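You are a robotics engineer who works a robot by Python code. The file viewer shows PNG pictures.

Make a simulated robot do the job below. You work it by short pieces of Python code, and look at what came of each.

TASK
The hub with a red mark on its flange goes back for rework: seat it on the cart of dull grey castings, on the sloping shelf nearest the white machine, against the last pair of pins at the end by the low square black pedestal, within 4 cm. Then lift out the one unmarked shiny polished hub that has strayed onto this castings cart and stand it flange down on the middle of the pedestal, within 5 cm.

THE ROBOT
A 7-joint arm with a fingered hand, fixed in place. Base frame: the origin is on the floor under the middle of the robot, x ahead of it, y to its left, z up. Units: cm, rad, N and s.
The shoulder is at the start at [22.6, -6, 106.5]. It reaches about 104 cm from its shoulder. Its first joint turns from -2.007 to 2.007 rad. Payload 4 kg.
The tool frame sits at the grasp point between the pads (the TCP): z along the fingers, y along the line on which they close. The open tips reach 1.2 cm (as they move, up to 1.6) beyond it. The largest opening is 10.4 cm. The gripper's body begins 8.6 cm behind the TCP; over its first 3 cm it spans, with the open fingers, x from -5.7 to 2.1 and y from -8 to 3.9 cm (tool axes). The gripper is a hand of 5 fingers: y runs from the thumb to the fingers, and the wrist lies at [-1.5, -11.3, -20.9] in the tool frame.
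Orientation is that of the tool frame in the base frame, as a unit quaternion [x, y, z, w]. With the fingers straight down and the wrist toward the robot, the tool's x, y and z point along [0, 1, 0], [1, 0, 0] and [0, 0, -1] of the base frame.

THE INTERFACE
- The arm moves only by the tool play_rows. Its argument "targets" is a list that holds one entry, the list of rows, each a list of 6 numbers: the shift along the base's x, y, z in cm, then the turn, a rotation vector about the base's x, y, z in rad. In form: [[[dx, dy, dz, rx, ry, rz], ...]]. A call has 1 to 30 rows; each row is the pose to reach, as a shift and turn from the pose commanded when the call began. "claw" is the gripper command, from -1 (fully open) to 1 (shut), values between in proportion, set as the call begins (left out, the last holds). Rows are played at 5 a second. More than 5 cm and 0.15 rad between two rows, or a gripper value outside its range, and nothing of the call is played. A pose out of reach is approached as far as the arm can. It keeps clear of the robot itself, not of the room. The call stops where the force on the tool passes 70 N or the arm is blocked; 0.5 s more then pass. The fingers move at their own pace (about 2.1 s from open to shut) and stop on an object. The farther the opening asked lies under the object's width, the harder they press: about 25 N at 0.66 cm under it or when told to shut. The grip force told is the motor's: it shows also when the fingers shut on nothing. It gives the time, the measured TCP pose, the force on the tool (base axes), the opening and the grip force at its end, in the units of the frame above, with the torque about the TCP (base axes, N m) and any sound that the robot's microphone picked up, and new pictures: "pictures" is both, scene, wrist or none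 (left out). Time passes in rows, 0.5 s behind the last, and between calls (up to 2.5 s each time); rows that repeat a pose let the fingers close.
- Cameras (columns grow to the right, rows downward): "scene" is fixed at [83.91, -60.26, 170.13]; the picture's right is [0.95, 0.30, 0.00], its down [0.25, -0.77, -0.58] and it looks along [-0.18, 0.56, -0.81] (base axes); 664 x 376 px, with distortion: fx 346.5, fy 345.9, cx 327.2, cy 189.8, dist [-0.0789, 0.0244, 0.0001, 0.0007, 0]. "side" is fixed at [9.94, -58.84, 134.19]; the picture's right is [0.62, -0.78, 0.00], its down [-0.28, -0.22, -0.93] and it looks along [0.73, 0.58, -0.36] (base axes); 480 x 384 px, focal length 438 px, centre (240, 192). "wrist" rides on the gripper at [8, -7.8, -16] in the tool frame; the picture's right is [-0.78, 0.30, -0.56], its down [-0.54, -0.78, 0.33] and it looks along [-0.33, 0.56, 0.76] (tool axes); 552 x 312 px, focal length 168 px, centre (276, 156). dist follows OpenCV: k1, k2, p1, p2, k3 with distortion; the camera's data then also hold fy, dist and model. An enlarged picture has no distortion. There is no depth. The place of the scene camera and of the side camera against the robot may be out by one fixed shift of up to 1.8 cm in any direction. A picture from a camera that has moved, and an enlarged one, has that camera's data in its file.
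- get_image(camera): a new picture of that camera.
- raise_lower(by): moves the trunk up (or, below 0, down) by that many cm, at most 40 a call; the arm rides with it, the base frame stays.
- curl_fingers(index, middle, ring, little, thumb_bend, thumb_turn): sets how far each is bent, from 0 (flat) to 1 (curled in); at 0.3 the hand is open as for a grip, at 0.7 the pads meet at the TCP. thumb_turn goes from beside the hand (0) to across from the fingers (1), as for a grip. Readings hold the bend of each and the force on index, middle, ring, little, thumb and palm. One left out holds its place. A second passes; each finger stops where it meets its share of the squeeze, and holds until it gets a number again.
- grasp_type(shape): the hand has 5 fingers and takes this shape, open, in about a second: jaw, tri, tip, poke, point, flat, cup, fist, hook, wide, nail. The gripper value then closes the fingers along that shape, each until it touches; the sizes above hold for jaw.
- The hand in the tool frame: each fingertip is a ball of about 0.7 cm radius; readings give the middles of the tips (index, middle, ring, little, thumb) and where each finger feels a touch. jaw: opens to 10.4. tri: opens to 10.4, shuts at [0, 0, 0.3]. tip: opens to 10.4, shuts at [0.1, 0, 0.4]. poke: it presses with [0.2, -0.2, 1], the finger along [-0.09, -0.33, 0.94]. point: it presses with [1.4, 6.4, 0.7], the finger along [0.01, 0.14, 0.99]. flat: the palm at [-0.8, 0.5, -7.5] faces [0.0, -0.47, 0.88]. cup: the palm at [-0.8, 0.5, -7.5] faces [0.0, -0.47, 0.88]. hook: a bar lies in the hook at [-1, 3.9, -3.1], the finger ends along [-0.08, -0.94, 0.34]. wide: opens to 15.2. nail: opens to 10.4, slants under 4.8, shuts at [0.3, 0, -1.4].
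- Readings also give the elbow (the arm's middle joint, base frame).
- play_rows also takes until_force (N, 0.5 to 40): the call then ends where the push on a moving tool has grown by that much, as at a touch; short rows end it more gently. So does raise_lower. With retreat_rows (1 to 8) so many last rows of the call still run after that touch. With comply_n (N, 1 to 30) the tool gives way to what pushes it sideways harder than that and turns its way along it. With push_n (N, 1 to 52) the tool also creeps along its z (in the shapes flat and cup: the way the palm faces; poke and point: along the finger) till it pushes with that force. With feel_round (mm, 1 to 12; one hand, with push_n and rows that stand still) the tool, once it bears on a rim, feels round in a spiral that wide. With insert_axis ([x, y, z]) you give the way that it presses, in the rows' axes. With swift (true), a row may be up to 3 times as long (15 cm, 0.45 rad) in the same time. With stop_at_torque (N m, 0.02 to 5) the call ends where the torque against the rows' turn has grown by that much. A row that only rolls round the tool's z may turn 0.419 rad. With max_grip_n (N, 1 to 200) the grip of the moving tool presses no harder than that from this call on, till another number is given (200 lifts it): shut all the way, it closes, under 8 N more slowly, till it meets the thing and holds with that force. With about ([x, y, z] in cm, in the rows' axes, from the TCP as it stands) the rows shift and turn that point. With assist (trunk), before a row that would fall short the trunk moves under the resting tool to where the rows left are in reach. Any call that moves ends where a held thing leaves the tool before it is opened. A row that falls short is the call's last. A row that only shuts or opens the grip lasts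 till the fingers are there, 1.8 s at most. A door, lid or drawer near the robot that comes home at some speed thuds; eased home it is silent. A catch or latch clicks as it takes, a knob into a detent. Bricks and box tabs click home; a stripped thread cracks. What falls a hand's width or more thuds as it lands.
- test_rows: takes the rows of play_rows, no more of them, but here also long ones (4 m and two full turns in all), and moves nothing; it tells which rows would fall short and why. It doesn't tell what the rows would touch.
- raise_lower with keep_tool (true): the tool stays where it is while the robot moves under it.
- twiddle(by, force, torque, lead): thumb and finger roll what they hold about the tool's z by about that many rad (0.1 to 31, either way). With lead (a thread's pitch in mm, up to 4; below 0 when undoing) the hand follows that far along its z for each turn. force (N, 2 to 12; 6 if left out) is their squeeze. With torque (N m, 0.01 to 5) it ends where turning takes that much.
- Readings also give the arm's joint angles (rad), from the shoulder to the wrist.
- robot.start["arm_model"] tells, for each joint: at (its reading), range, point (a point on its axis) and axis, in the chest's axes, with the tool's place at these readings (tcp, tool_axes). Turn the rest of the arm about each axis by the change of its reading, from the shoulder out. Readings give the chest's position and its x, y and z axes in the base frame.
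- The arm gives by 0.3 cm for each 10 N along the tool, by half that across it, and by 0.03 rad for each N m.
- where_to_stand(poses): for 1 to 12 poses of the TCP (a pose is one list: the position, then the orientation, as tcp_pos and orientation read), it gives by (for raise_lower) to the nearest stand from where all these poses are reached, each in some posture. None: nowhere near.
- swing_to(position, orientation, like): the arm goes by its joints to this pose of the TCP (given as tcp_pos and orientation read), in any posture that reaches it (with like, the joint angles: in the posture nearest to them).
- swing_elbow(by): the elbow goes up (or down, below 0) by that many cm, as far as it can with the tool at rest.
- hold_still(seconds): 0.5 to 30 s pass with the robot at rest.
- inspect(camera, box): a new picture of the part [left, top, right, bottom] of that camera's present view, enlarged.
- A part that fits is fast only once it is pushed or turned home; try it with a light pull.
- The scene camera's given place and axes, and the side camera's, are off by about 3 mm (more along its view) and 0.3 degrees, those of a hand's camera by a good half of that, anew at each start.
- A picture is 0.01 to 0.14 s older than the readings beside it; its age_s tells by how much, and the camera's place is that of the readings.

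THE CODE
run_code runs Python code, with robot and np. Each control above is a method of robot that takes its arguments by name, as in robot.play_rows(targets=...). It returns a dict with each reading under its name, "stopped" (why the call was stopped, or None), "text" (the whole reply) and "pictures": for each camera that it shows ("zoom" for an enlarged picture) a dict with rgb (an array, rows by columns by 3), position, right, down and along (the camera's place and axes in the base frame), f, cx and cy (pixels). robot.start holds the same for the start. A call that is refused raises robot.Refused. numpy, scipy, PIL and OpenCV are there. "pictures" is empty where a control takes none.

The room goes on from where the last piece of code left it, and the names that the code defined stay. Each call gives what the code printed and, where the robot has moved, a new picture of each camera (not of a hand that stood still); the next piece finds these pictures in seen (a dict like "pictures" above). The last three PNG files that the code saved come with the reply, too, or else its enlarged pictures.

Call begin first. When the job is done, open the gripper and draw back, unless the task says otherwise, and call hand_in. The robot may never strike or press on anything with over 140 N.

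Request:
begin()

```text
The code runs in /workdir/runs/start0.
time_s: 0.0
tcp_pos: [58.33, 19.35, 115.99]
orientation: [0.707, 0.707, -0.001, 0.0]
wrist_force: [0.3, 0.2, -0.5]
wrist_torque: [-0.01, -0.01, 0.0]
grip_width: 10.35
grasp_force: 0.0
shape: jaw
bend: [0.3, 0.3, 0.3, 0.3, 0.3, 0.97]
finger forces: [0.1, 0.0, 0.0, 0.1, 0.0, 0.0]
fingertips: [[0.56, 5.82, 0.26], [-1.1, 5.79, 0.38], [-2.86, 5.9, -0.02], [-4.3, 5.68, -1.93], [0.0, -5.92, 0.18]]
joint angles: [-0.744, -0.138, 0.028, 2.14, -0.651, 0.757, 1.166]
elbow: [21.38, -7.46, 148.85]
trunk travel left (down, up): [-60.0, 31.0]
chest position: [22.8, -0.04, 106.39]
chest axes: [[1.0, 0.0004, -0.0007], [-0.0004, 1.0, 0.0], [0.0007, 0.0, 1.0]]
at 0 s; pictures: scene, wrist, side
```

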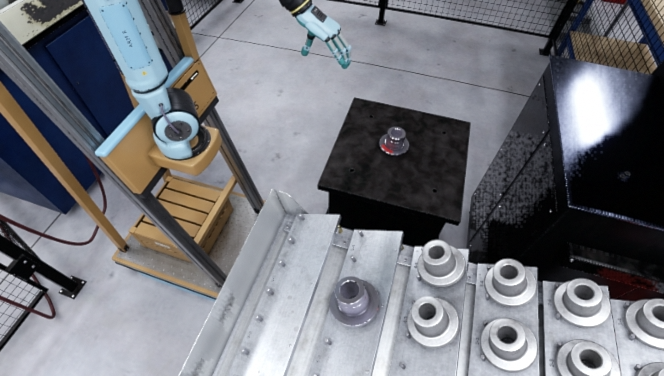

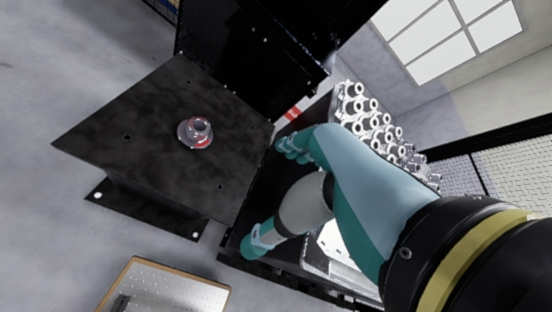

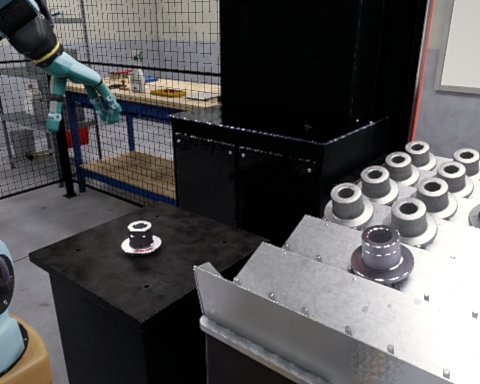

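```python
import numpy as np, json
from PIL import Image
s=robot.start
for k,v in s.items():
    if k not in('pictures','text'): print(k,v)
for c,p in s['pictures'].items():
    print(c,{k:(v if k!='rgb' else v.shape) for k,v in p.items()})
def up(p,name,f=2):
    im=Image.fromarray(p['rgb']); im=im.resize((im.width*f,im.height*f),Image.LANCZOS); im.save(name)
up(s['pictures']['scene'],'a.png');up(s['pictures']['side'],'b.png');up(s['pictures']['wrist'],'c.png')
```

```text
stopped None
time_s 0.0
tcp_pos [58.33, 19.35, 115.99]
orientation [0.707, 0.707, -0.001, 0.0]
wrist_force [0.3, 0.2, -0.5]
wrist_torque [-0.01, -0.01, 0.0]
grip_width 10.35
grasp_force 0.0
shape jaw
bend [0.3, 0.3, 0.3, 0.3, 0.3, 0.97]
finger forces [0.1, 0.0, 0.0, 0.1, 0.0, 0.0]
fingertips [[0.56, 5.82, 0.26], [-1.1, 5.79, 0.38], [-2.86, 5.9, -0.02], [-4.3, 5.68, -1.93], [0.0, -5.92, 0.18]]
joint angles [-0.744, -0.138, 0.028, 2.14, -0.651, 0.757, 1.166]
elbow [21.38, -7.46, 148.85]
trunk travel left (down, up) [-60.0, 31.0]
chest position [22.8, -0.04, 106.39]
chest axes [[1.0, 0.0004, -0.0007], [-0.0004, 1.0, 0.0], [0.0007, 0.0, 1.0]]
arm_model {'at': [-0.74334, -0.13753, 0.0274, 2.13908, -0.65048, 0.7573, 1.16623], 'range': [[-1.95477, 1.95477], [-0.31416, 2.70526], [-2.56563, 2.56563], [0.03491, 2.56563], [-2.86234, 2.86234], [-2.00713, 2.00713], [-3.00197, 3.00197]], 'point': [[-0.07, -6.0, -9.95], [-0.07, -6.0, 0.05], [-1.36, -7.18, 12.65], [-1.53, -7.17, 42.6], [7.51, 1.61, 41.22], [24.22, 17.76, 30.55], [28.43, 17.76, 24.97]], 'axis': [[0.0007, 0.0, -1.0], [-0.6768, 0.7362, -0.0005], [-0.1016, -0.0928, 0.9905], [-0.6966, 0.7175, -0.0042], [0.6533, 0.6318, -0.4172], [-0.7339, 0.3933, -0.5538], [0.6024, 0.0003, -0.7982]], 'slides': [False, False, False, False, False, False, False], 'tcp': [35.58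, 19.27, 9.64], 'tool_axes': [[-0.0004, 1.0, 0.0], [1.0, 0.0004, 0.0007], [0.0007, 0.0, -1.0]]}
scene {'position': array([ 83.91, -60.26, 170.13]), 'right': array([0.9525, 0.3046, 0.    ]), 'down': array([ 0.2473, -0.7734, -0.5837]), 'along': array([-0.1778,  0.556 , -0.812 ]), 'f': 346.5, 'cx': 327.2, 'cy': 189.8, 'fy': 345.9, 'dist': array([-0.0789,  0.0244,  0.0001,  0.0007,  0.    ]), 'model': 'radial', 'age_s': 0.04, 'rgb': (376, 664, 3)}
wrist {'position': array([ 50.59,  27.16, 131.95]), 'right': array([ 0.2978, -0.7754,  0.5568]), 'down': array([-0.7752, -0.5368, -0.3329]), 'along': array([ 0.557 , -0.3326, -0.761 ]), 'f': 167.6, 'cx': 276.0, 'cy': 156.0, 'age_s': 0.023, 'rgb': (312, 552, 3)}
side {'position': array([  9.94, -58.84, 134.19]), 'right': array([ 0.6231, -0.7822,  0.    ]), 'down': array([-0.2813, -0.224 , -0.9331]), 'along': array([ 0.7299,  0.5814, -0.3596]), 'f': 438.0, 'cx': 240.0, 'cy': 192.0, 'age_s': 0.091, 'rgb': (384, 480, 3)}
at 0 s; pictures: a.png, b.png, c.png
```

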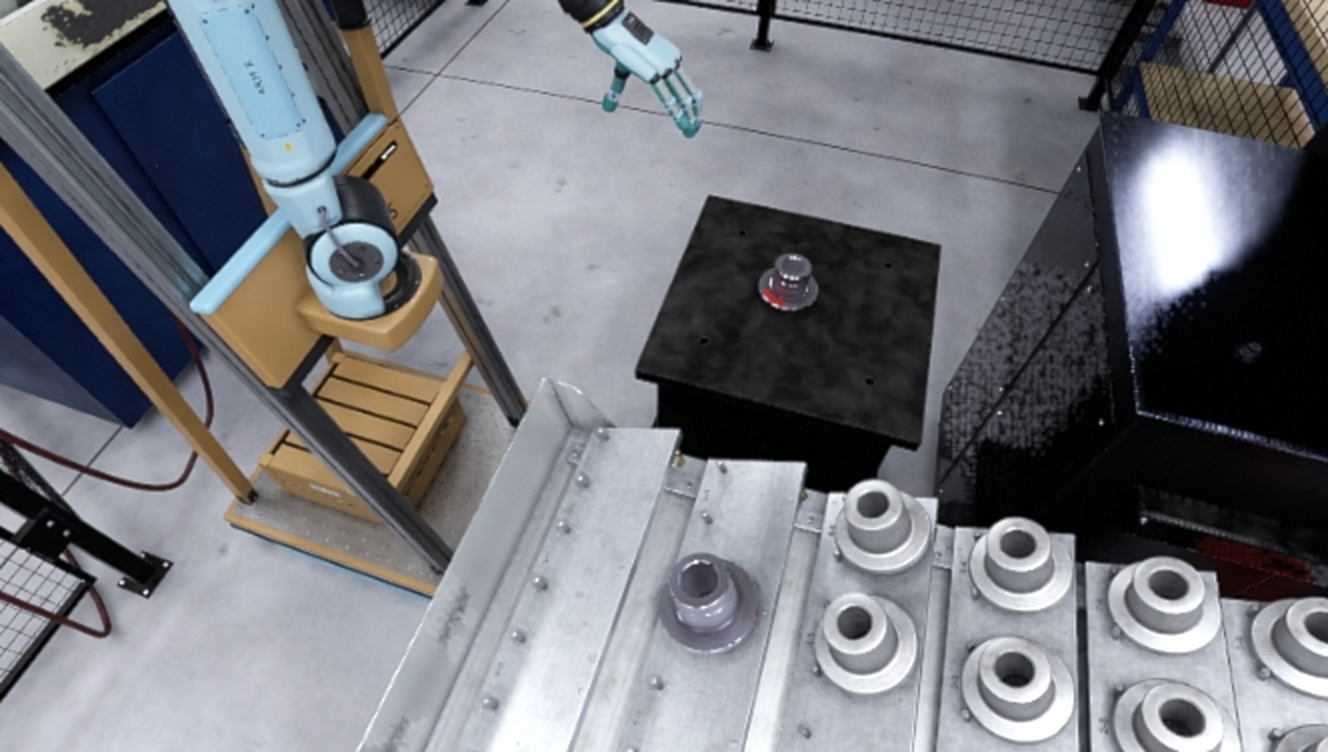

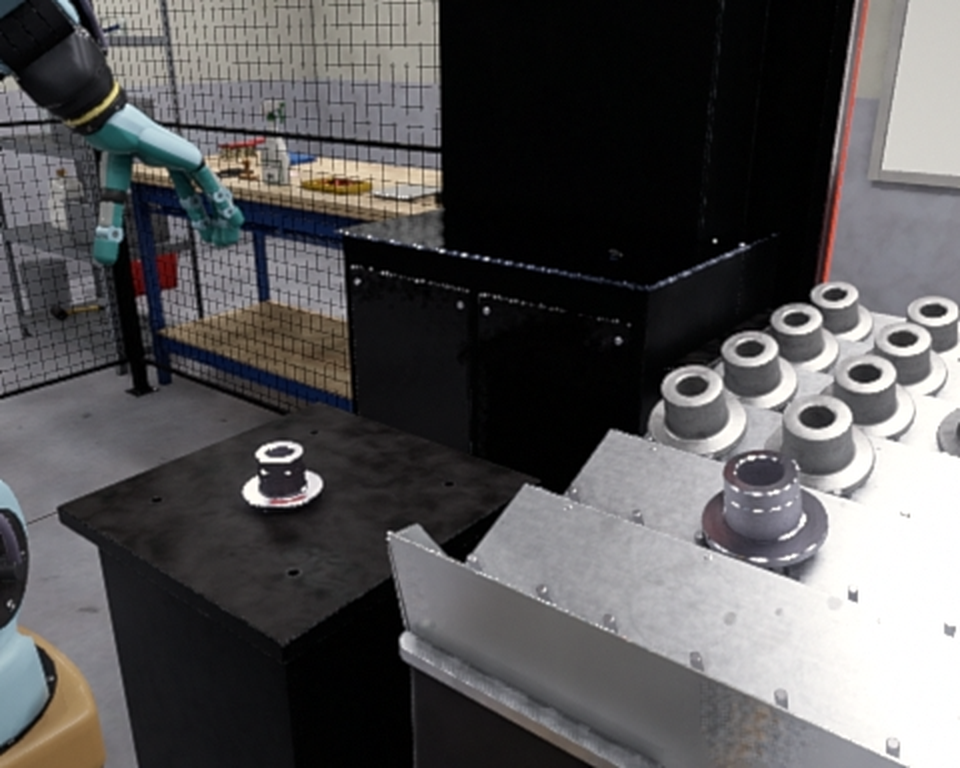

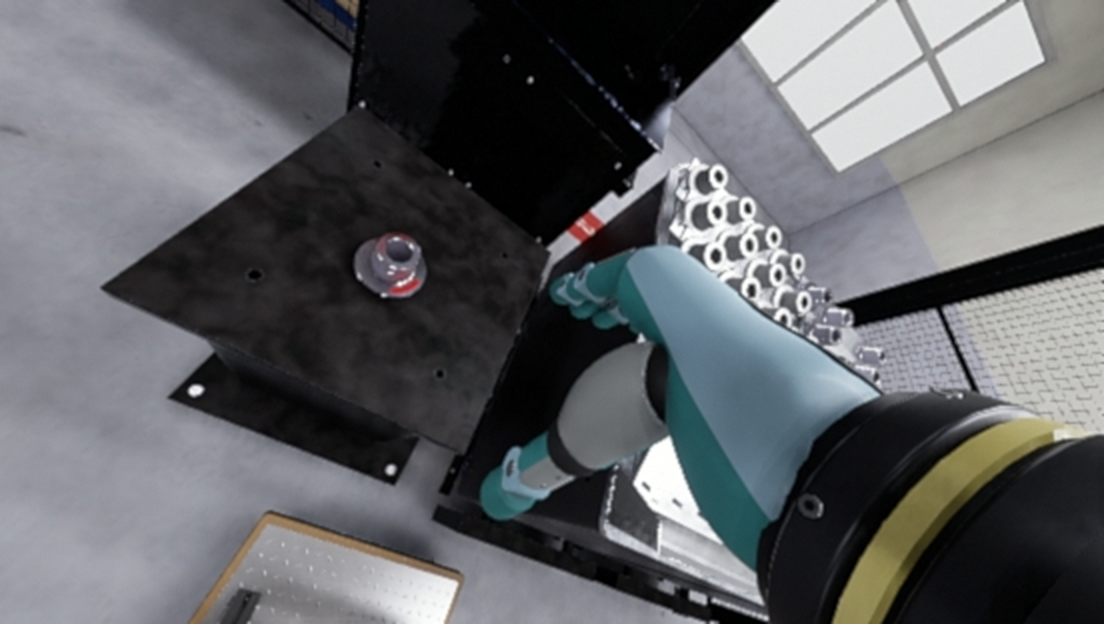

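```python
Z={}
def insp(cam,box,name):
    r=robot.inspect(camera=cam,box=box)
    p=r['pictures']['zoom']; Z[name]=p
    Image.fromarray(p['rgb']).save(name+'.png')
    print(name,{k:(v if k!='rgb' else v.shape) for k,v in p.items()})
    return p
insp('scene',[355,110,435,170],'z1')
insp('scene',[240,180,420,340],'z2')
insp('side',[105,205,180,270],'z3')
```

```text
z1 {'position': array([ 83.91, -60.26, 170.13]), 'right': array([0.9525, 0.3046, 0.    ]), 'down': array([ 0.2473, -0.7734, -0.5837]), 'along': array([-0.1778,  0.556 , -0.812 ]), 'f': 2138.8, 'cx': -90.2, 'cy': 498.9, 'age_s': 0.04, 'rgb': (377, 664, 3)}
z2 {'position': array([ 83.91, -60.26, 170.13]), 'right': array([0.9525, 0.3046, 0.    ]), 'down': array([ 0.2473, -0.7734, -0.5837]), 'along': array([-0.1778,  0.556 , -0.812 ]), 'f': 799.5, 'cx': 325.5, 'cy': 22.6, 'age_s': 0.04, 'rgb': (377, 664, 3)}
z3 {'position': array([  9.94, -58.84, 134.19]), 'right': array([ 0.6231, -0.7822,  0.    ]), 'down': array([-0.2813, -0.224 , -0.9331]), 'along': array([ 0.7299,  0.5814, -0.3596]), 'f': 2587.4, 'cx': 816.0, 'cy': -76.8, 'age_s': 0.091, 'rgb': (384, 480, 3)}
at 0 s; pictures: z1.png, z2.png, z3.png
```

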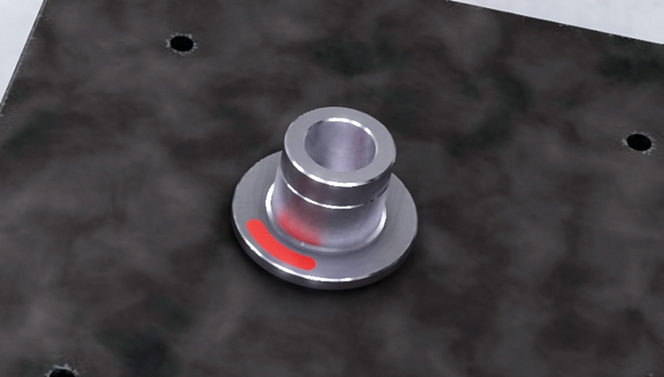

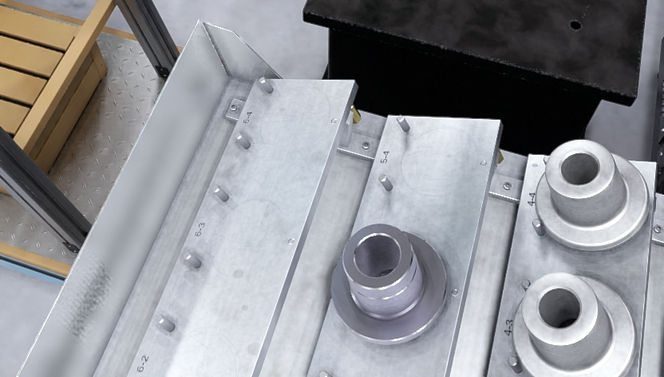

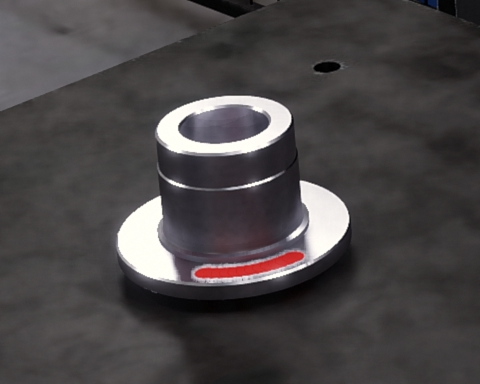

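```python
import cv2
def ray(p,u,v):
    if 'dist' in p and p.get('dist') is not None:
        K=np.array([[p['f'],0,p['cx']],[0,p.get('fy',p['f']),p['cy']],[0,0,1]])
        x,y=cv2.undistortPoints(np.array([[[u,v]]],float),K,np.array(p['dist']))[0,0]
    else:
        x,y=(u-p['cx'])/p['f'],(v-p['cy'])/p['f']
    d=np.array(p['along'])+x*np.array(p['right'])+y*np.array(p['down'])
    return np.array(p['position'],float),d/np.linalg.norm(d)
def proj(p,X):
    X=np.atleast_2d(X)-np.array(p['position'])
    x=X@p['right']/(X@p['along']);y=X@p['down']/(X@p['along'])
    if 'dist' in p and p.get('dist') is not None:
        k1,k2,p1,p2,k3=p['dist'];r2=x*x+y*y
        s=1+k1*r2+k2*r2*r2+k3*r2**3
        x,y=x*s+2*p1*x*y+p2*(r2+2*x*x),y*s+p1*(r2+2*y*y)+2*p2*x*y
    return np.stack([p['cx']+p['f']*x,p['cy']+p.get('fy',p['f'])*y],-1)
def tri(*obs):
    A=np.zeros((3,3));b=np.zeros(3);R=[ray(*o) for o in obs]
    for o,d in R:
        M=np.eye(3)-np.outer(d,d);A+=M;b+=M@o
    X=np.linalg.solve(A,b)
    return X.round(2),[round(float(np.linalg.norm(np.cross(X-o,d))),2) for o,d in R]
def onz(p,u,v,z):
    o,d=ray(p,u,v);return (o+d*(z-o[2])/d[2]).round(2)
S=robot.start['pictures']
print('hub top',tri((Z['z1'],340,146),(Z['z3'],225,125)))
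print('hub top w',tri((Z['z1'],340,146),(Z['z3'],225,125),(S['wrist'],199.5,124)))
print('hole',tri((S['scene'],444,132.5),(Z['z3'],328,67)))
insp('scene',[265,185,365,275],'z4')
insp('side',[190,230,320,330],'z5')
insp('side',[330,205,440,300],'z6')
```

```text
hub top (array([80.46, 33.55, 80.21]), [0.17, 0.17])
hub top w (array([80.78, 33.73, 80.29]), [0.44, 0.28, 0.61])
hole (array([98.13, 46.9 , 73.32]), [0.14, 0.14])
z4 {'position': array([ 83.91, -60.26, 170.13]), 'right': array([0.9525, 0.3046, 0.    ]), 'down': array([ 0.2473, -0.7734, -0.5837]), 'along': array([-0.1778,  0.556 , -0.812 ]), 'f': 1437.4, 'cx': 383.1, 'cy': 20.0, 'age_s': 0.04, 'rgb': (377, 664, 3)}
z5 {'position': array([  9.94, -58.84, 134.19]), 'right': array([ 0.6231, -0.7822,  0.    ]), 'down': array([-0.2813, -0.224 , -0.9331]), 'along': array([ 0.7299,  0.5814, -0.3596]), 'f': 1617.1, 'cx': 184.6, 'cy': -132.9, 'age_s': 0.091, 'rgb': (384, 480, 3)}
z6 {'position': array([  9.94, -58.84, 134.19]), 'right': array([ 0.6231, -0.7822,  0.    ]), 'down': array([-0.2813, -0.224 , -0.9331]), 'along': array([ 0.7299,  0.5814, -0.3596]), 'f': 1770.3, 'cx': -346.1, 'cy': -52.5, 'age_s': 0.091, 'rgb': (384, 480, 3)}
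at 0 s; pictures: z4.png, z5.png, z6.png
```

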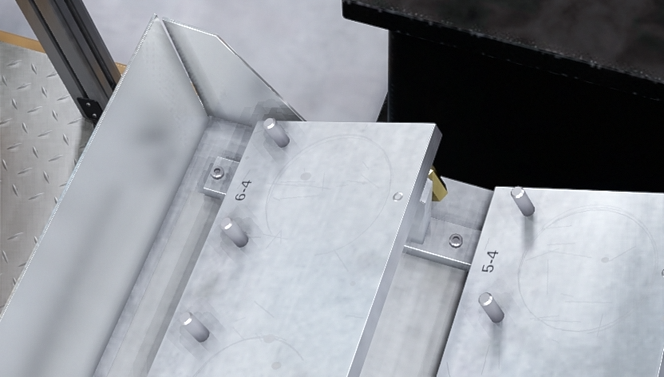

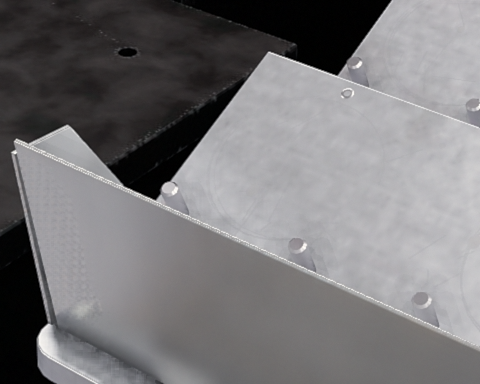

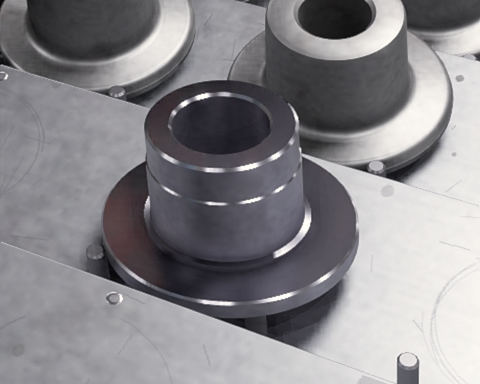

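```python
pts={'p1':((270,125),(169,188)),'p2':((229,226),(297,245)),'p3':((188,320),(421,298)),'q1':((517,193),(354,63)),'q2':((485,299),(473,104)),'corner6':((435,124),(268,54)),'screw6':((397,197),(347,93)),'wall':((157,16),(17,141)),'wall2':((217,35),(68,126))}
P={}
for k,(a,b) in pts.items():
    P[k],e=tri((Z['z4'],*a),(Z['z5'],*b));print(k,P[k],e)
print('stray top',tri((Z['z2'],377,256),(Z['z6'],220,125)))
print('screw6b',tri((Z['z2'],291,241),(Z['z6'],114,298)))
# pedestal corners
for a,b in [((319,187),(29.5,255.5)),((354.5,98),(None)),((470,123),(157,202)),((459.5,221),(143,322))]:
    print(onz(S['scene'],*a,73.3), None if b is None else onz(S['side'],*b,73.3))
insp('scene',[300,85,490,235],'z7')
insp('side',[15,185,285,340],'z8')
insp('scene',[315,265,395,335],'z9')
```

```text
p1 [ 62.26 -16.34  91.48] [0.14, 0.14]
p2 [ 62.36 -23.82  91.35] [0.15, 0.15]
p3 [ 62.34 -30.35  91.43] [0.13, 0.13]
q1 [ 78.6  -16.35  91.51] [0.12, 0.12]
q2 [ 78.6  -23.84  91.55] [0.11, 0.11]
corner6 [ 72.69 -14.6   93.95] [0.08, 0.08]
screw6 [ 71.95 -20.11  93.82] [0.1, 0.1]
wall [ 54.25 -14.13  97.03] [0.09, 0.09]
wall2 [ 58.01 -13.69  95.94] [0.06, 0.06]
stray top (array([ 80.67, -34.69,  98.59]), [0.09, 0.09])
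screw6b (array([ 72.  , -34.13,  93.77]), [0.06, 0.06])
[59.64  6.32 73.3 ] [57.88 54.95 73.3 ]
[59.06 55.82 73.3 ] None
[107.81  55.67  73.3 ] [106.72  56.98  73.3 ]
[107.69   7.23  73.3 ] [58.57  6.99 73.3 ]
z7 {'position': array([ 83.91, -60.26, 170.13]), 'right': array([0.9525, 0.3046, 0.    ]), 'down': array([ 0.2473, -0.7734, -0.5837]), 'along': array([-0.1778,  0.556 , -0.812 ]), 'f': 850.4, 'cx': 161.3, 'cy': 263.6, 'age_s': 0.04, 'rgb': (377, 664, 3)}
z8 {'position': array([  9.94, -58.84, 134.19]), 'right': array([ 0.6231, -0.7822,  0.    ]), 'down': array([-0.2813, -0.224 , -0.9331]), 'along': array([ 0.7299,  0.5814, -0.3596]), 'f': 778.6, 'cx': 400.0, 'cy': 66.7, 'age_s': 0.091, 'rgb': (384, 480, 3)}
z9 {'position': array([ 83.91, -60.26, 170.13]), 'right': array([0.9525, 0.3046, 0.    ]), 'down': array([ 0.2473, -0.7734, -0.5837]), 'along': array([-0.1778,  0.556 , -0.812 ]), 'f': 1810.1, 'cx': 184.5, 'cy': -395.3, 'age_s': 0.04, 'rgb': (377, 664, 3)}
at 0 s; pictures: z7.png, z8.png, z9.png
```

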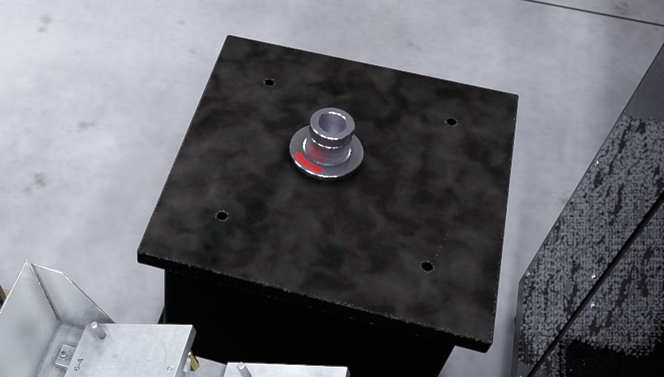

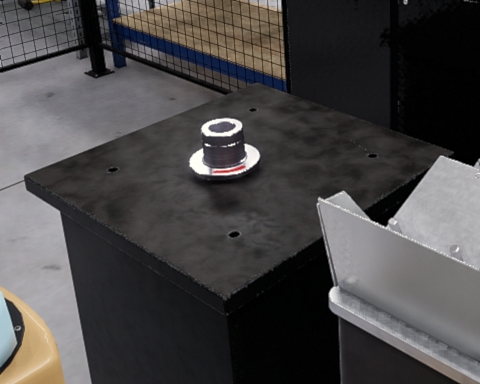

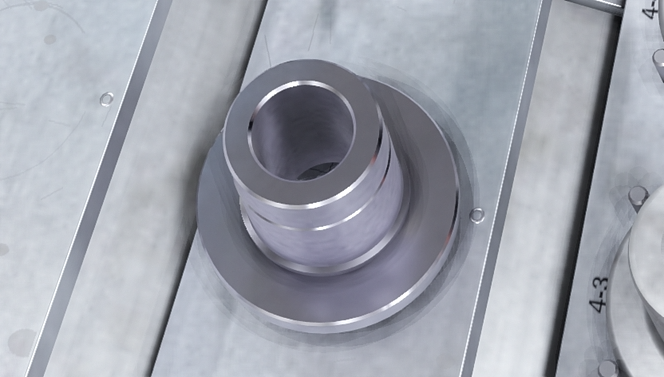

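```python
for k,(a,b) in {'h1':((222,215),(234,234)),'h2':((269,82),(112,169.5)),'h3':((451,121.5),(252.5,109.5)),'h4':((427,266),(372,155.5)),'c1':((138,250),(225,302)),'c2':((228,35),(24,176)),'c3':((518,95),(256,83)),'c4':((491,343),(452,152))}.items():
    P[k],e=tri((Z['z7'],*a),(Z['z8'],*b));print(k,P[k],e)
print(np.mean([P[k] for k in('h1','h2','h3','h4')],0),np.mean([P[k] for k in('c1','c2','c3','c4')],0))
from PIL import ImageDraw
from scipy.spatial.transform import Rotation as Rot
def circ(c,n,r,N=90):
    n=np.array(n,float);n/=np.linalg.norm(n);a=np.cross(n,[0,1,0]);a/=np.linalg.norm(a);b=np.cross(n,a)
    t=np.linspace(0,2*np.pi,N);return np.array(c)+r*(np.outer(np.cos(t),a)+np.outer(np.sin(t),b))
def overlay(p,curves,name,f=2):
    im=Image.fromarray(p['rgb']);im=im.resize((im.width*f,im.height*f),Image.LANCZOS);d=ImageDraw.Draw(im)
    for c in curves:
        q=(proj(p,c)+0.0)*f
        if len(q)==1: d.ellipse([q[0,0]-3,q[0,1]-3,q[0,0]+3,q[0,1]+3],outline=(0,255,0))
        else: d.line([tuple(x) for x in q],fill=(0,255,0),width=1)
    im.save(name)
def hub(top,n,H=7.2,R=5.6,r=3.3,t=1.0,ri=2.1):
    n=np.array(n,float);n/=np.linalg.norm(n);top=np.array(top)
    return [circ(top,n,r),circ(top,n,ri),circ(top-n*H,n,R),circ(top-n*(H-t),n,R)]
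overlay(Z['z1'],hub([80.46,33.55,80.21],[0,0,1]),'a.png')
overlay(Z['z3'],hub([80.46,33.55,80.21],[0,0,1]),'b.png')
overlay(Z['z9'],hub([80.67,-34.69,98.59],[-np.sin(.35),0,np.cos(.35)]),'c.png')
```

```text
h1 [68.43 17.35 73.11] [0.1, 0.1]
h2 [68.31 47.16 73.16] [0.17, 0.17]
h3 [98.13 46.98 73.32] [0.24, 0.24]
h4 [98.23 17.3  73.2 ] [0.2, 0.2]
c1 [58.64  7.82 72.33] [0.13, 0.13]
c2 [58.64 56.97 72.81] [0.13, 0.13]
c3 [107.95  56.98  73.  ] [0.31, 0.31]
c4 [107.93   7.6   72.98] [0.32, 0.32]
[83.275  32.1975 73.1975] [83.29   32.3425 72.78  ]
at 0 s; pictures: a.png, b.png, c.png
```

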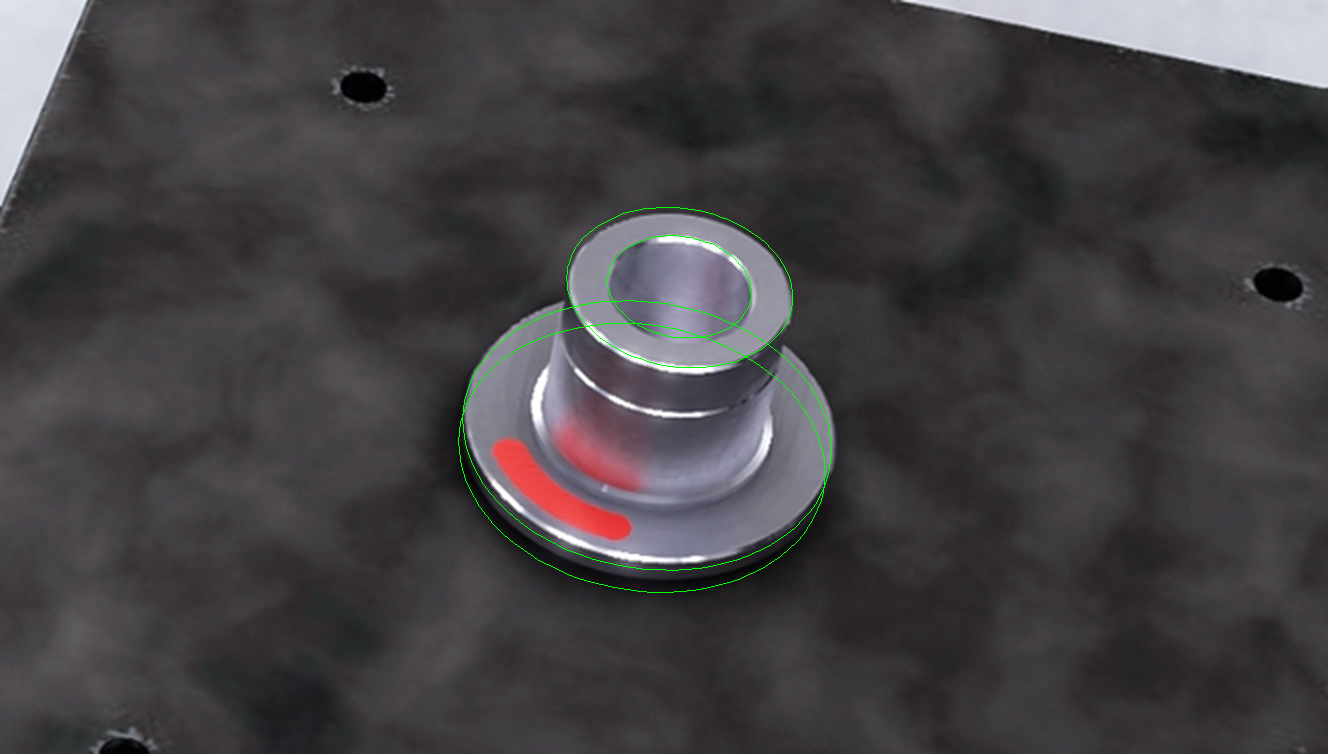

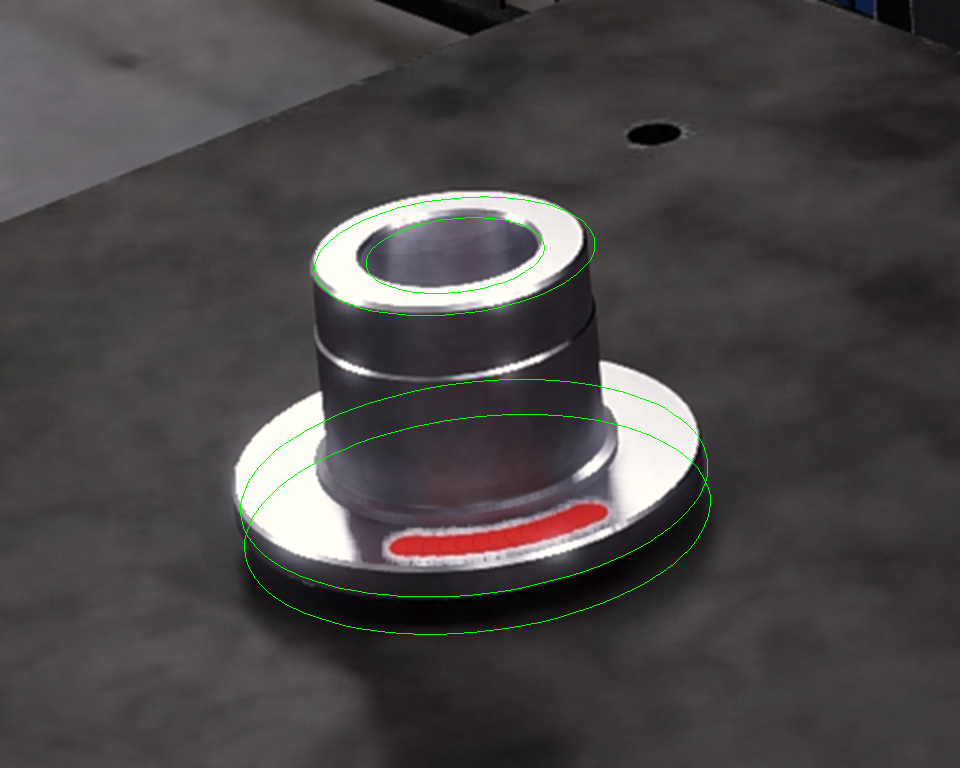

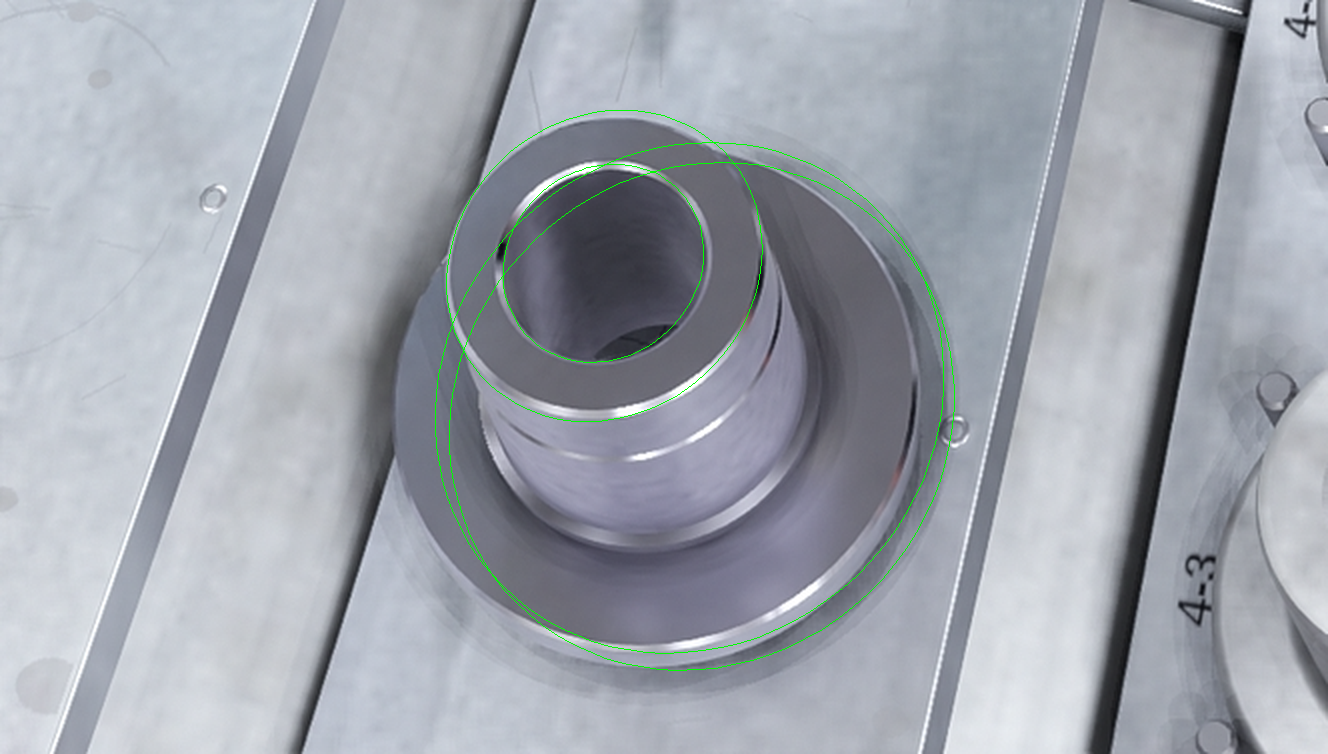

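```python
from scipy.optimize import least_squares
def cdist(p,c,n,r,uv):
    q=proj(p,circ(c,n,r,1500));uv=np.array(uv,float)
    return np.array([np.min(np.linalg.norm(q-x,axis=1)) for x in uv])
def cres(p,c,n,r,uv):
    n=np.array(n)/np.linalg.norm(n);out=[]
    for u in uv:
        o,d=ray(p,*u);t=(np.array(c)-o)@n/(d@n);out.append(np.linalg.norm(o+t*d-c)-r)
    return np.array(out)
# red hub: points given in 2x pictures
red={'top':[('z1',np.array([(569,283),(675,214),(790,298),(680,372),(600,233),(760,245),(600,345)])/2),('z3',np.array([(312,268),(470,191),(589,238),(430,308),(380,207),(550,285)])/2)],
'bore':[('z1',np.array([(608,285),(675,236),(755,295),(680,340)])/2),('z3',np.array([(357,257),(470,210),(546,240),(440,288)])/2)],
'fl':[('z1',np.array([(464,415),(833,437),(670,562),(540,528),(780,528),(510,325),(800,360)])/2),('z3',np.array([(235,482),(702,440),(420,572),(560,548),(290,410),(650,378),(300,556)])/2)]}
def fit(data,x0,fixn=False,dims=None):
    def f(x):
        c=x[:3];n=np.array([0,0,1.]) if fixn else np.array([x[3],x[4],1.]);n=n/np.linalg.norm(n)
        r,ri,R,h=x[5:9] if dims is None else dims
        e=[]
        for k,(cc,rr) in {'top':(c,r),'bore':(c,ri),'fl':(c-n*h,R)}.items():
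            for z,uv in data.get(k,[]): e+=list(cres(Z[z],cc,n,rr,uv))
        return np.array(e)
    s=least_squares(f,x0);return s.x.round(3),np.sqrt(np.mean(s.fun**2))
print(fit(red,[80.46,33.55,80.2,0,0,3.3,2.1,5.6,5.8],True))
print(fit(red,[80.46,33.55,80.2,0,0,3.3,2.1,5.6,5.8]))
stray={'top':[('z9',np.array([(448,275),(620,118),(762,250),(590,415),(490,175),(725,160),(715,360),(480,370)])/2),('z6',np.array([(145,128),(225,80),(299,122),(215,170),(170,94),(275,92)]))],
'bore':[('z9',np.array([(497,270),(610,161),(711,255),(595,368)])/2),('z6',np.array([(167,126),(222,93),(272,123),(218,155)]))],
'fl':[('z9',np.array([(394,410),(917,400),(640,650),(450,560),(810,590),(830,205),(420,295)])/2),('z6',np.array([(103,222),(358,225),(235,305),(140,278),(325,278),(335,177),(125,175)]))]}
print(fit(stray,[80.67,-34.69,98.59,-.2,0,3.3,2.1,5.6,5.8]))
# pins / shelf surface
for k,(a,b) in {'screw5':((477,215),None)}.items(): print(onz(Z['z9'],*a,93.8))
print('pin left of stray (side)',onz(Z['z6'],95,250,91.5),'pin right',onz(Z['z6'],408,360,91.5))
insp('side',[345,250,425,310],'z10')
```

```text
(array([  80.388,   33.325,   80.445, -316.759,  253.05 ,    3.248,
          2.171,    5.619,    5.641]), np.float64(0.1527457759340913))
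(array([ 8.0399e+01,  3.3302e+01,  8.0451e+01,  3.0000e-03, -1.3000e-02,
        3.2190e+00,  2.1560e+00,  5.5910e+00,  5.6600e+00]), np.float64(0.14861738084381354))
(array([ 8.0682e+01, -3.4681e+01,  9.8688e+01, -2.7000e-01,  6.5000e-02,
        3.2160e+00,  2.2150e+00,  5.5860e+00,  5.4940e+00]), np.float64(0.05644867043260633))
[ 88.41 -34.2   93.8 ]
pin left of stray (side) [ 78.79 -30.2   91.5 ] pin right [ 78.73 -44.34  91.5 ]
z10 {'position': array([  9.94, -58.84, 134.19]), 'right': array([ 0.6231, -0.7822,  0.    ]), 'down': array([-0.2813, -0.224 , -0.9331]), 'along': array([ 0.7299,  0.5814, -0.3596]), 'f': 2627.8, 'cx': -630.0, 'cy': -336.0, 'age_s': 0.091, 'rgb': (384, 480, 3)}
at 0 s; pictures: z10.png
```

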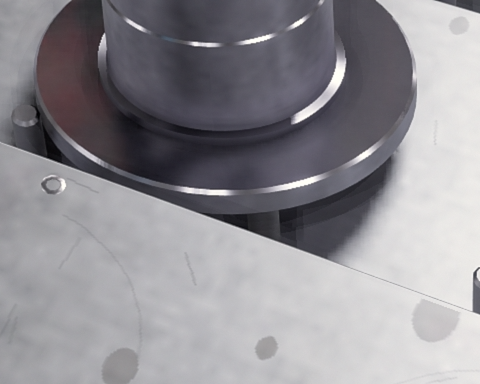

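```python
def ony(p,u,v,y):
    o,d=ray(p,u,v);return (o+d*(y-o[1])/d[1]).round(2)
lo=ony(Z['z4'],253,122,-14.6);print('shelf low corner',lo, np.degrees(np.arctan2(93.95-lo[2],72.69-lo[0])))
lo=ony(Z['z4'],496,187,-14.6);print('shelf5 low corner',lo)
insp('wrist',[110,70,270,200],'w1')
insp('scene',[290,20,370,75],'z11')
insp('side',[35,75,135,145],'z12')
```

```text
shelf low corner [ 60.15 -14.6   87.84] 25.977234371229112
shelf5 low corner [ 76.99 -14.6   88.16]
w1 {'position': array([ 50.59,  27.16, 131.95]), 'right': array([ 0.2978, -0.7754,  0.5568]), 'down': array([-0.7752, -0.5368, -0.3329]), 'along': array([ 0.557 , -0.3326, -0.761 ]), 'f': 402.3, 'cx': 482.4, 'cy': 206.4, 'age_s': 0.023, 'rgb': (312, 552, 3)}
z11 {'position': array([ 83.91, -60.26, 170.13]), 'right': array([0.9525, 0.3046, 0.    ]), 'down': array([ 0.2473, -0.7734, -0.5837]), 'along': array([-0.1778,  0.556 , -0.812 ]), 'f': 2270.8, 'cx': 313.8, 'cy': 1136.8, 'age_s': 0.04, 'rgb': (377, 664, 3)}
z12 {'position': array([  9.94, -58.84, 134.19]), 'right': array([ 0.6231, -0.7822,  0.    ]), 'down': array([-0.2813, -0.224 , -0.9331]), 'along': array([ 0.7299,  0.5814, -0.3596]), 'f': 2102.2, 'cx': 984.0, 'cy': 585.6, 'age_s': 0.091, 'rgb': (384, 480, 3)}
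at 0 s; pictures: w1.png, z11.png, z12.png
```

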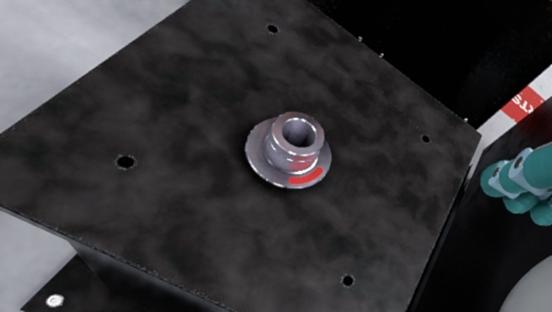

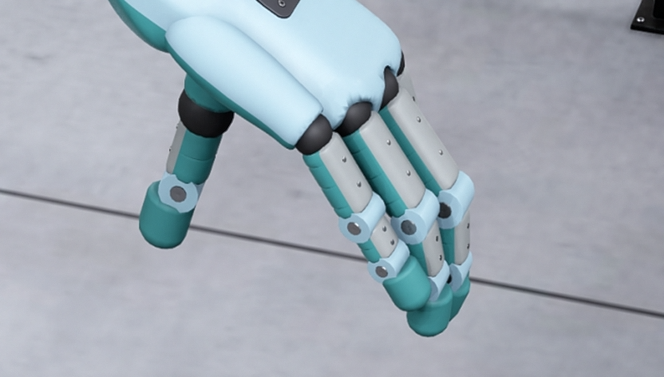

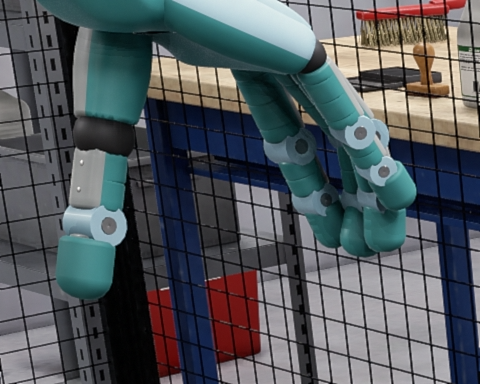

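```python
obs={'h1':(348,280.5),'h2':(125.5,162),'h3':(272.5,29),'h4':(425.5,139)}
P['red']=np.array([80.39,33.33,80.44]);obs['red']=(298.5,132)
def f(s): return np.concatenate([proj(Z['w1'],P[k]+s)[0]-np.array(v) for k,v in obs.items()])
s=least_squares(f,[0,0,0]);print(s.x,s.fun.round(1))
print('thumb',tri((Z['z11'],163,226),(Z['z12'],84,275)), 'expected',[58.33-5.92,19.35,115.99-.18])
print('little',tri((Z['z11'],411,292),(Z['z12'],398,192)), 'expected',[58.33+5.68,19.35-4.3,115.99+1.93])
print('ring',tri((Z['z11'],428,318),(Z['z12'],386,233)), 'expected',[58.33+5.9,19.35-2.86,115.99])
```

```text
[0.44061358 0.01854125 0.32772688] [-1.2 -0.8 -1.1 -0.6  0.6  0.  -0.2 -0.3  2.   1.6]
thumb (array([ 51.75,  19.63, 115.73]), [0.15, 0.15]) expected [52.41, 19.35, 115.80999999999999]
little (array([ 63.68,  15.31, 117.79]), [0.11, 0.11]) expected [64.00999999999999, 15.05, 117.92]
ring (array([ 64.  ,  16.83, 115.77]), [0.17, 0.17]) expected [64.23, 16.490000000000002, 115.99]
at 0 s; pictures: none, as the robot has not moved
```

```python
SH=np.array([0.45,-0.12,0.25])
R0=Rot.from_matrix(np.array([[0,1,0],[1,0,0],[0,0,-1.]]).T)
last=robot.start
cmd=[np.array(last['tcp_pos'],float),Rot.from_quat(last['orientation'])]
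def show(r,keys=('time_s','tcp_pos','orientation','wrist_force','wrist_torque','grip_width','grasp_force','finger forces','joint angles','elbow','stopped')):
    print(' | '.join(f'{k}={r.get(k)}' for k in keys))
    for k in r:
        if 'sound' in k or 'touch' in k: print('   ',k,r[k])
def mkrows(p,R,step=3.0,rstep=0.09,ease=True):
    dp=np.array(p,float)-cmd[0];rv=(R*cmd[1].inv()).as_rotvec()
    k=1.57 if ease else 1
    n=max(1,int(np.ceil(max(k*np.linalg.norm(dp)/step,k*np.linalg.norm(rv)/rstep))))
    t=np.arange(1,n+1)/n
    if ease: t=(1-np.cos(np.pi*t))/2
    return [list(np.concatenate([dp*a,rv*a])) for a in t]
def sync(r):
    cmd[0]=np.array(r['tcp_pos'],float);cmd[1]=Rot.from_quat(r['orientation'])
def go(p,R=None,step=3.0,rstep=0.09,ease=True,hold=0,quiet=False,**kw):
    global last
    if R is None: R=cmd[1]
    rows=np.array(mkrows(p,R,step,rstep,ease))
    if hold: rows=np.vstack([rows]+[rows[-1:]]*hold)
    base=np.zeros(6)
    for i in range(0,len(rows),30):
        ch=rows[i:i+30]-base
        r=robot.play_rows(targets=[[list(map(float,x)) for x in ch]],**kw);last=r
        if r['stopped']:
            sync(r);print('STOPPED',r['text']);return r
        cmd[0]=cmd[0]+ch[-1,:3];cmd[1]=Rot.from_rotvec(ch[-1,3:])*cmd[1];base=rows[i:i+30][-1]
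    if not quiet: show(r)
    return r
def test(poses):
    rows=[list(map(float,np.concatenate([np.array(p)-cmd[0],(R*cmd[1].inv()).as_rotvec()]))) for p,R in poses]
    r=robot.test_rows(targets=[rows]);print(r['text'])
def tilt(deg,yaw=0): return Rot.from_euler('y',-deg,degrees=True)*Rot.from_euler('z',yaw,degrees=True)*R0
print(tilt(25).as_matrix().round(2))
test([([80.9,33.3,95],R0),([80.9,33.3,77],R0),([80.9,33.3,110],R0),([66,-20,112],tilt(25)),([66,-20,95],tilt(25)),([66,-20,112],tilt(25)),([81,-35,112],tilt(15)),([82,-35,96],tilt(15))])
r=robot.grasp_type(shape='tri');print(r['text'])
r=robot.play_rows(targets=[[[0]*6]*6],claw=-0.27);print(r['text'])
insp('scene',[290,20,370,75],'z11')
insp('side',[35,75,135,145],'z12')
```

```text
[[ 0.    0.91  0.42]
 [ 1.    0.    0.  ]
 [ 0.    0.42 -0.91]]
would fall short: row 5, 6 (row 5: joint 4 at its end (1 is at the shoulder); short by 8.2 cm and 0.0 rad; another posture of the arm reaches the last pose; with assist the robot looks for a place from which the rows are in reach)
fingertips at the last pose, as now bent (base frame): [[87.6, -34.5, 97.3], [87.8, -36.2, 97.2], [87.6, -37.9, 97.6], [87.0, -39.4, 99.4], [76.3, -35.1, 94.3]]
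time_s: 0.9
tcp_pos: [58.32, 19.3, 116.02]
orientation: [0.707, 0.707, -0.001, -0.001]
wrist_force: [0.3, 0.1, -0.2]
wrist_torque: [0.0, 0.0, 0.05]
grip_width: 10.19
grasp_force: 0.1
shape: tri
bend: [0.31, 0.3, 0.92, 0.92, 0.3, 0.97]
finger forces: [0.0, 0.0, 0.1, 0.0, 0.0, 0.0]
fingertips: [[0.85, 5.78, 0.32], [-0.89, 5.87, 0.42], [-2.54, -0.78, -4.97], [-3.62, -0.97, -5.47], [0.0, -5.92, 0.18]]
joint angles: [-0.744, -0.138, 0.028, 2.138, -0.649, 0.757, 1.164]
elbow: [21.38, -7.46, 148.85]
trunk travel left (down, up): [-60.0, 31.0]
chest position: [22.8, -0.05, 106.39]
chest axes: [[1.0, 0.0, -0.0007], [0.0, 1.0, 0.0], [0.0007, 0.0, 1.0]]
time_s: 3.8
tcp_pos: [58.28, 19.35, 116.03]
orientation: [0.707, 0.707, -0.001, -0.001]
wrist_force: [0.4, 0.7, 0.1]
mean force: [-0.03, -0.03, 0.04]
wrist_torque: [-0.05, 0.0, 0.04]
grip_width: 6.57
grasp_force: 0.0
shape: tri
bend: [0.45, 0.45, 0.95, 0.96, 0.45, 0.99]
finger forces: [0.0, 0.0, 0.1, 0.1, 0.0, 0.1]
fingertips: [[0.92, 4.0, 0.44], [-0.89, 3.96, 0.45], [-2.55, -0.71, -5.49], [-3.53, -0.86, -6.03], [0.03, -4.08, 0.34]]
joint angles: [-0.744, -0.138, 0.028, 2.138, -0.649, 0.759, 1.166]
elbow: [21.38, -7.46, 148.85]
joints allow a turn about the tool's z of: [2.443, -3.316]
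trunk travel left (down, up): [-60.0, 31.0]
chest position: [22.8, -0.05, 106.39]
chest axes: [[1.0, 0.0, -0.0007], [0.0, 1.0, 0.0], [0.0007, 0.0, 1.0]]
z11 {'position': array([ 83.91, -60.26, 170.13]), 'right': array([0.9525, 0.3046, 0.    ]), 'down': array([ 0.2473, -0.7734, -0.5837]), 'along': array([-0.1778,  0.556 , -0.812 ]), 'f': 2270.8, 'cx': 313.8, 'cy': 1136.8, 'age_s': 0.05, 'rgb': (377, 664, 3)}
z12 {'position': array([  9.94, -58.84, 134.19]), 'right': array([ 0.6231, -0.7822,  0.    ]), 'down': array([-0.2813, -0.224 , -0.9331]), 'along': array([ 0.7299,  0.5814, -0.3596]), 'f': 2102.2, 'cx': 984.0, 'cy': 585.6, 'age_s': 0.034, 'rgb': (384, 480, 3)}
at 4 s; pictures: scene, wrist, side, z11.png, z12.png
```

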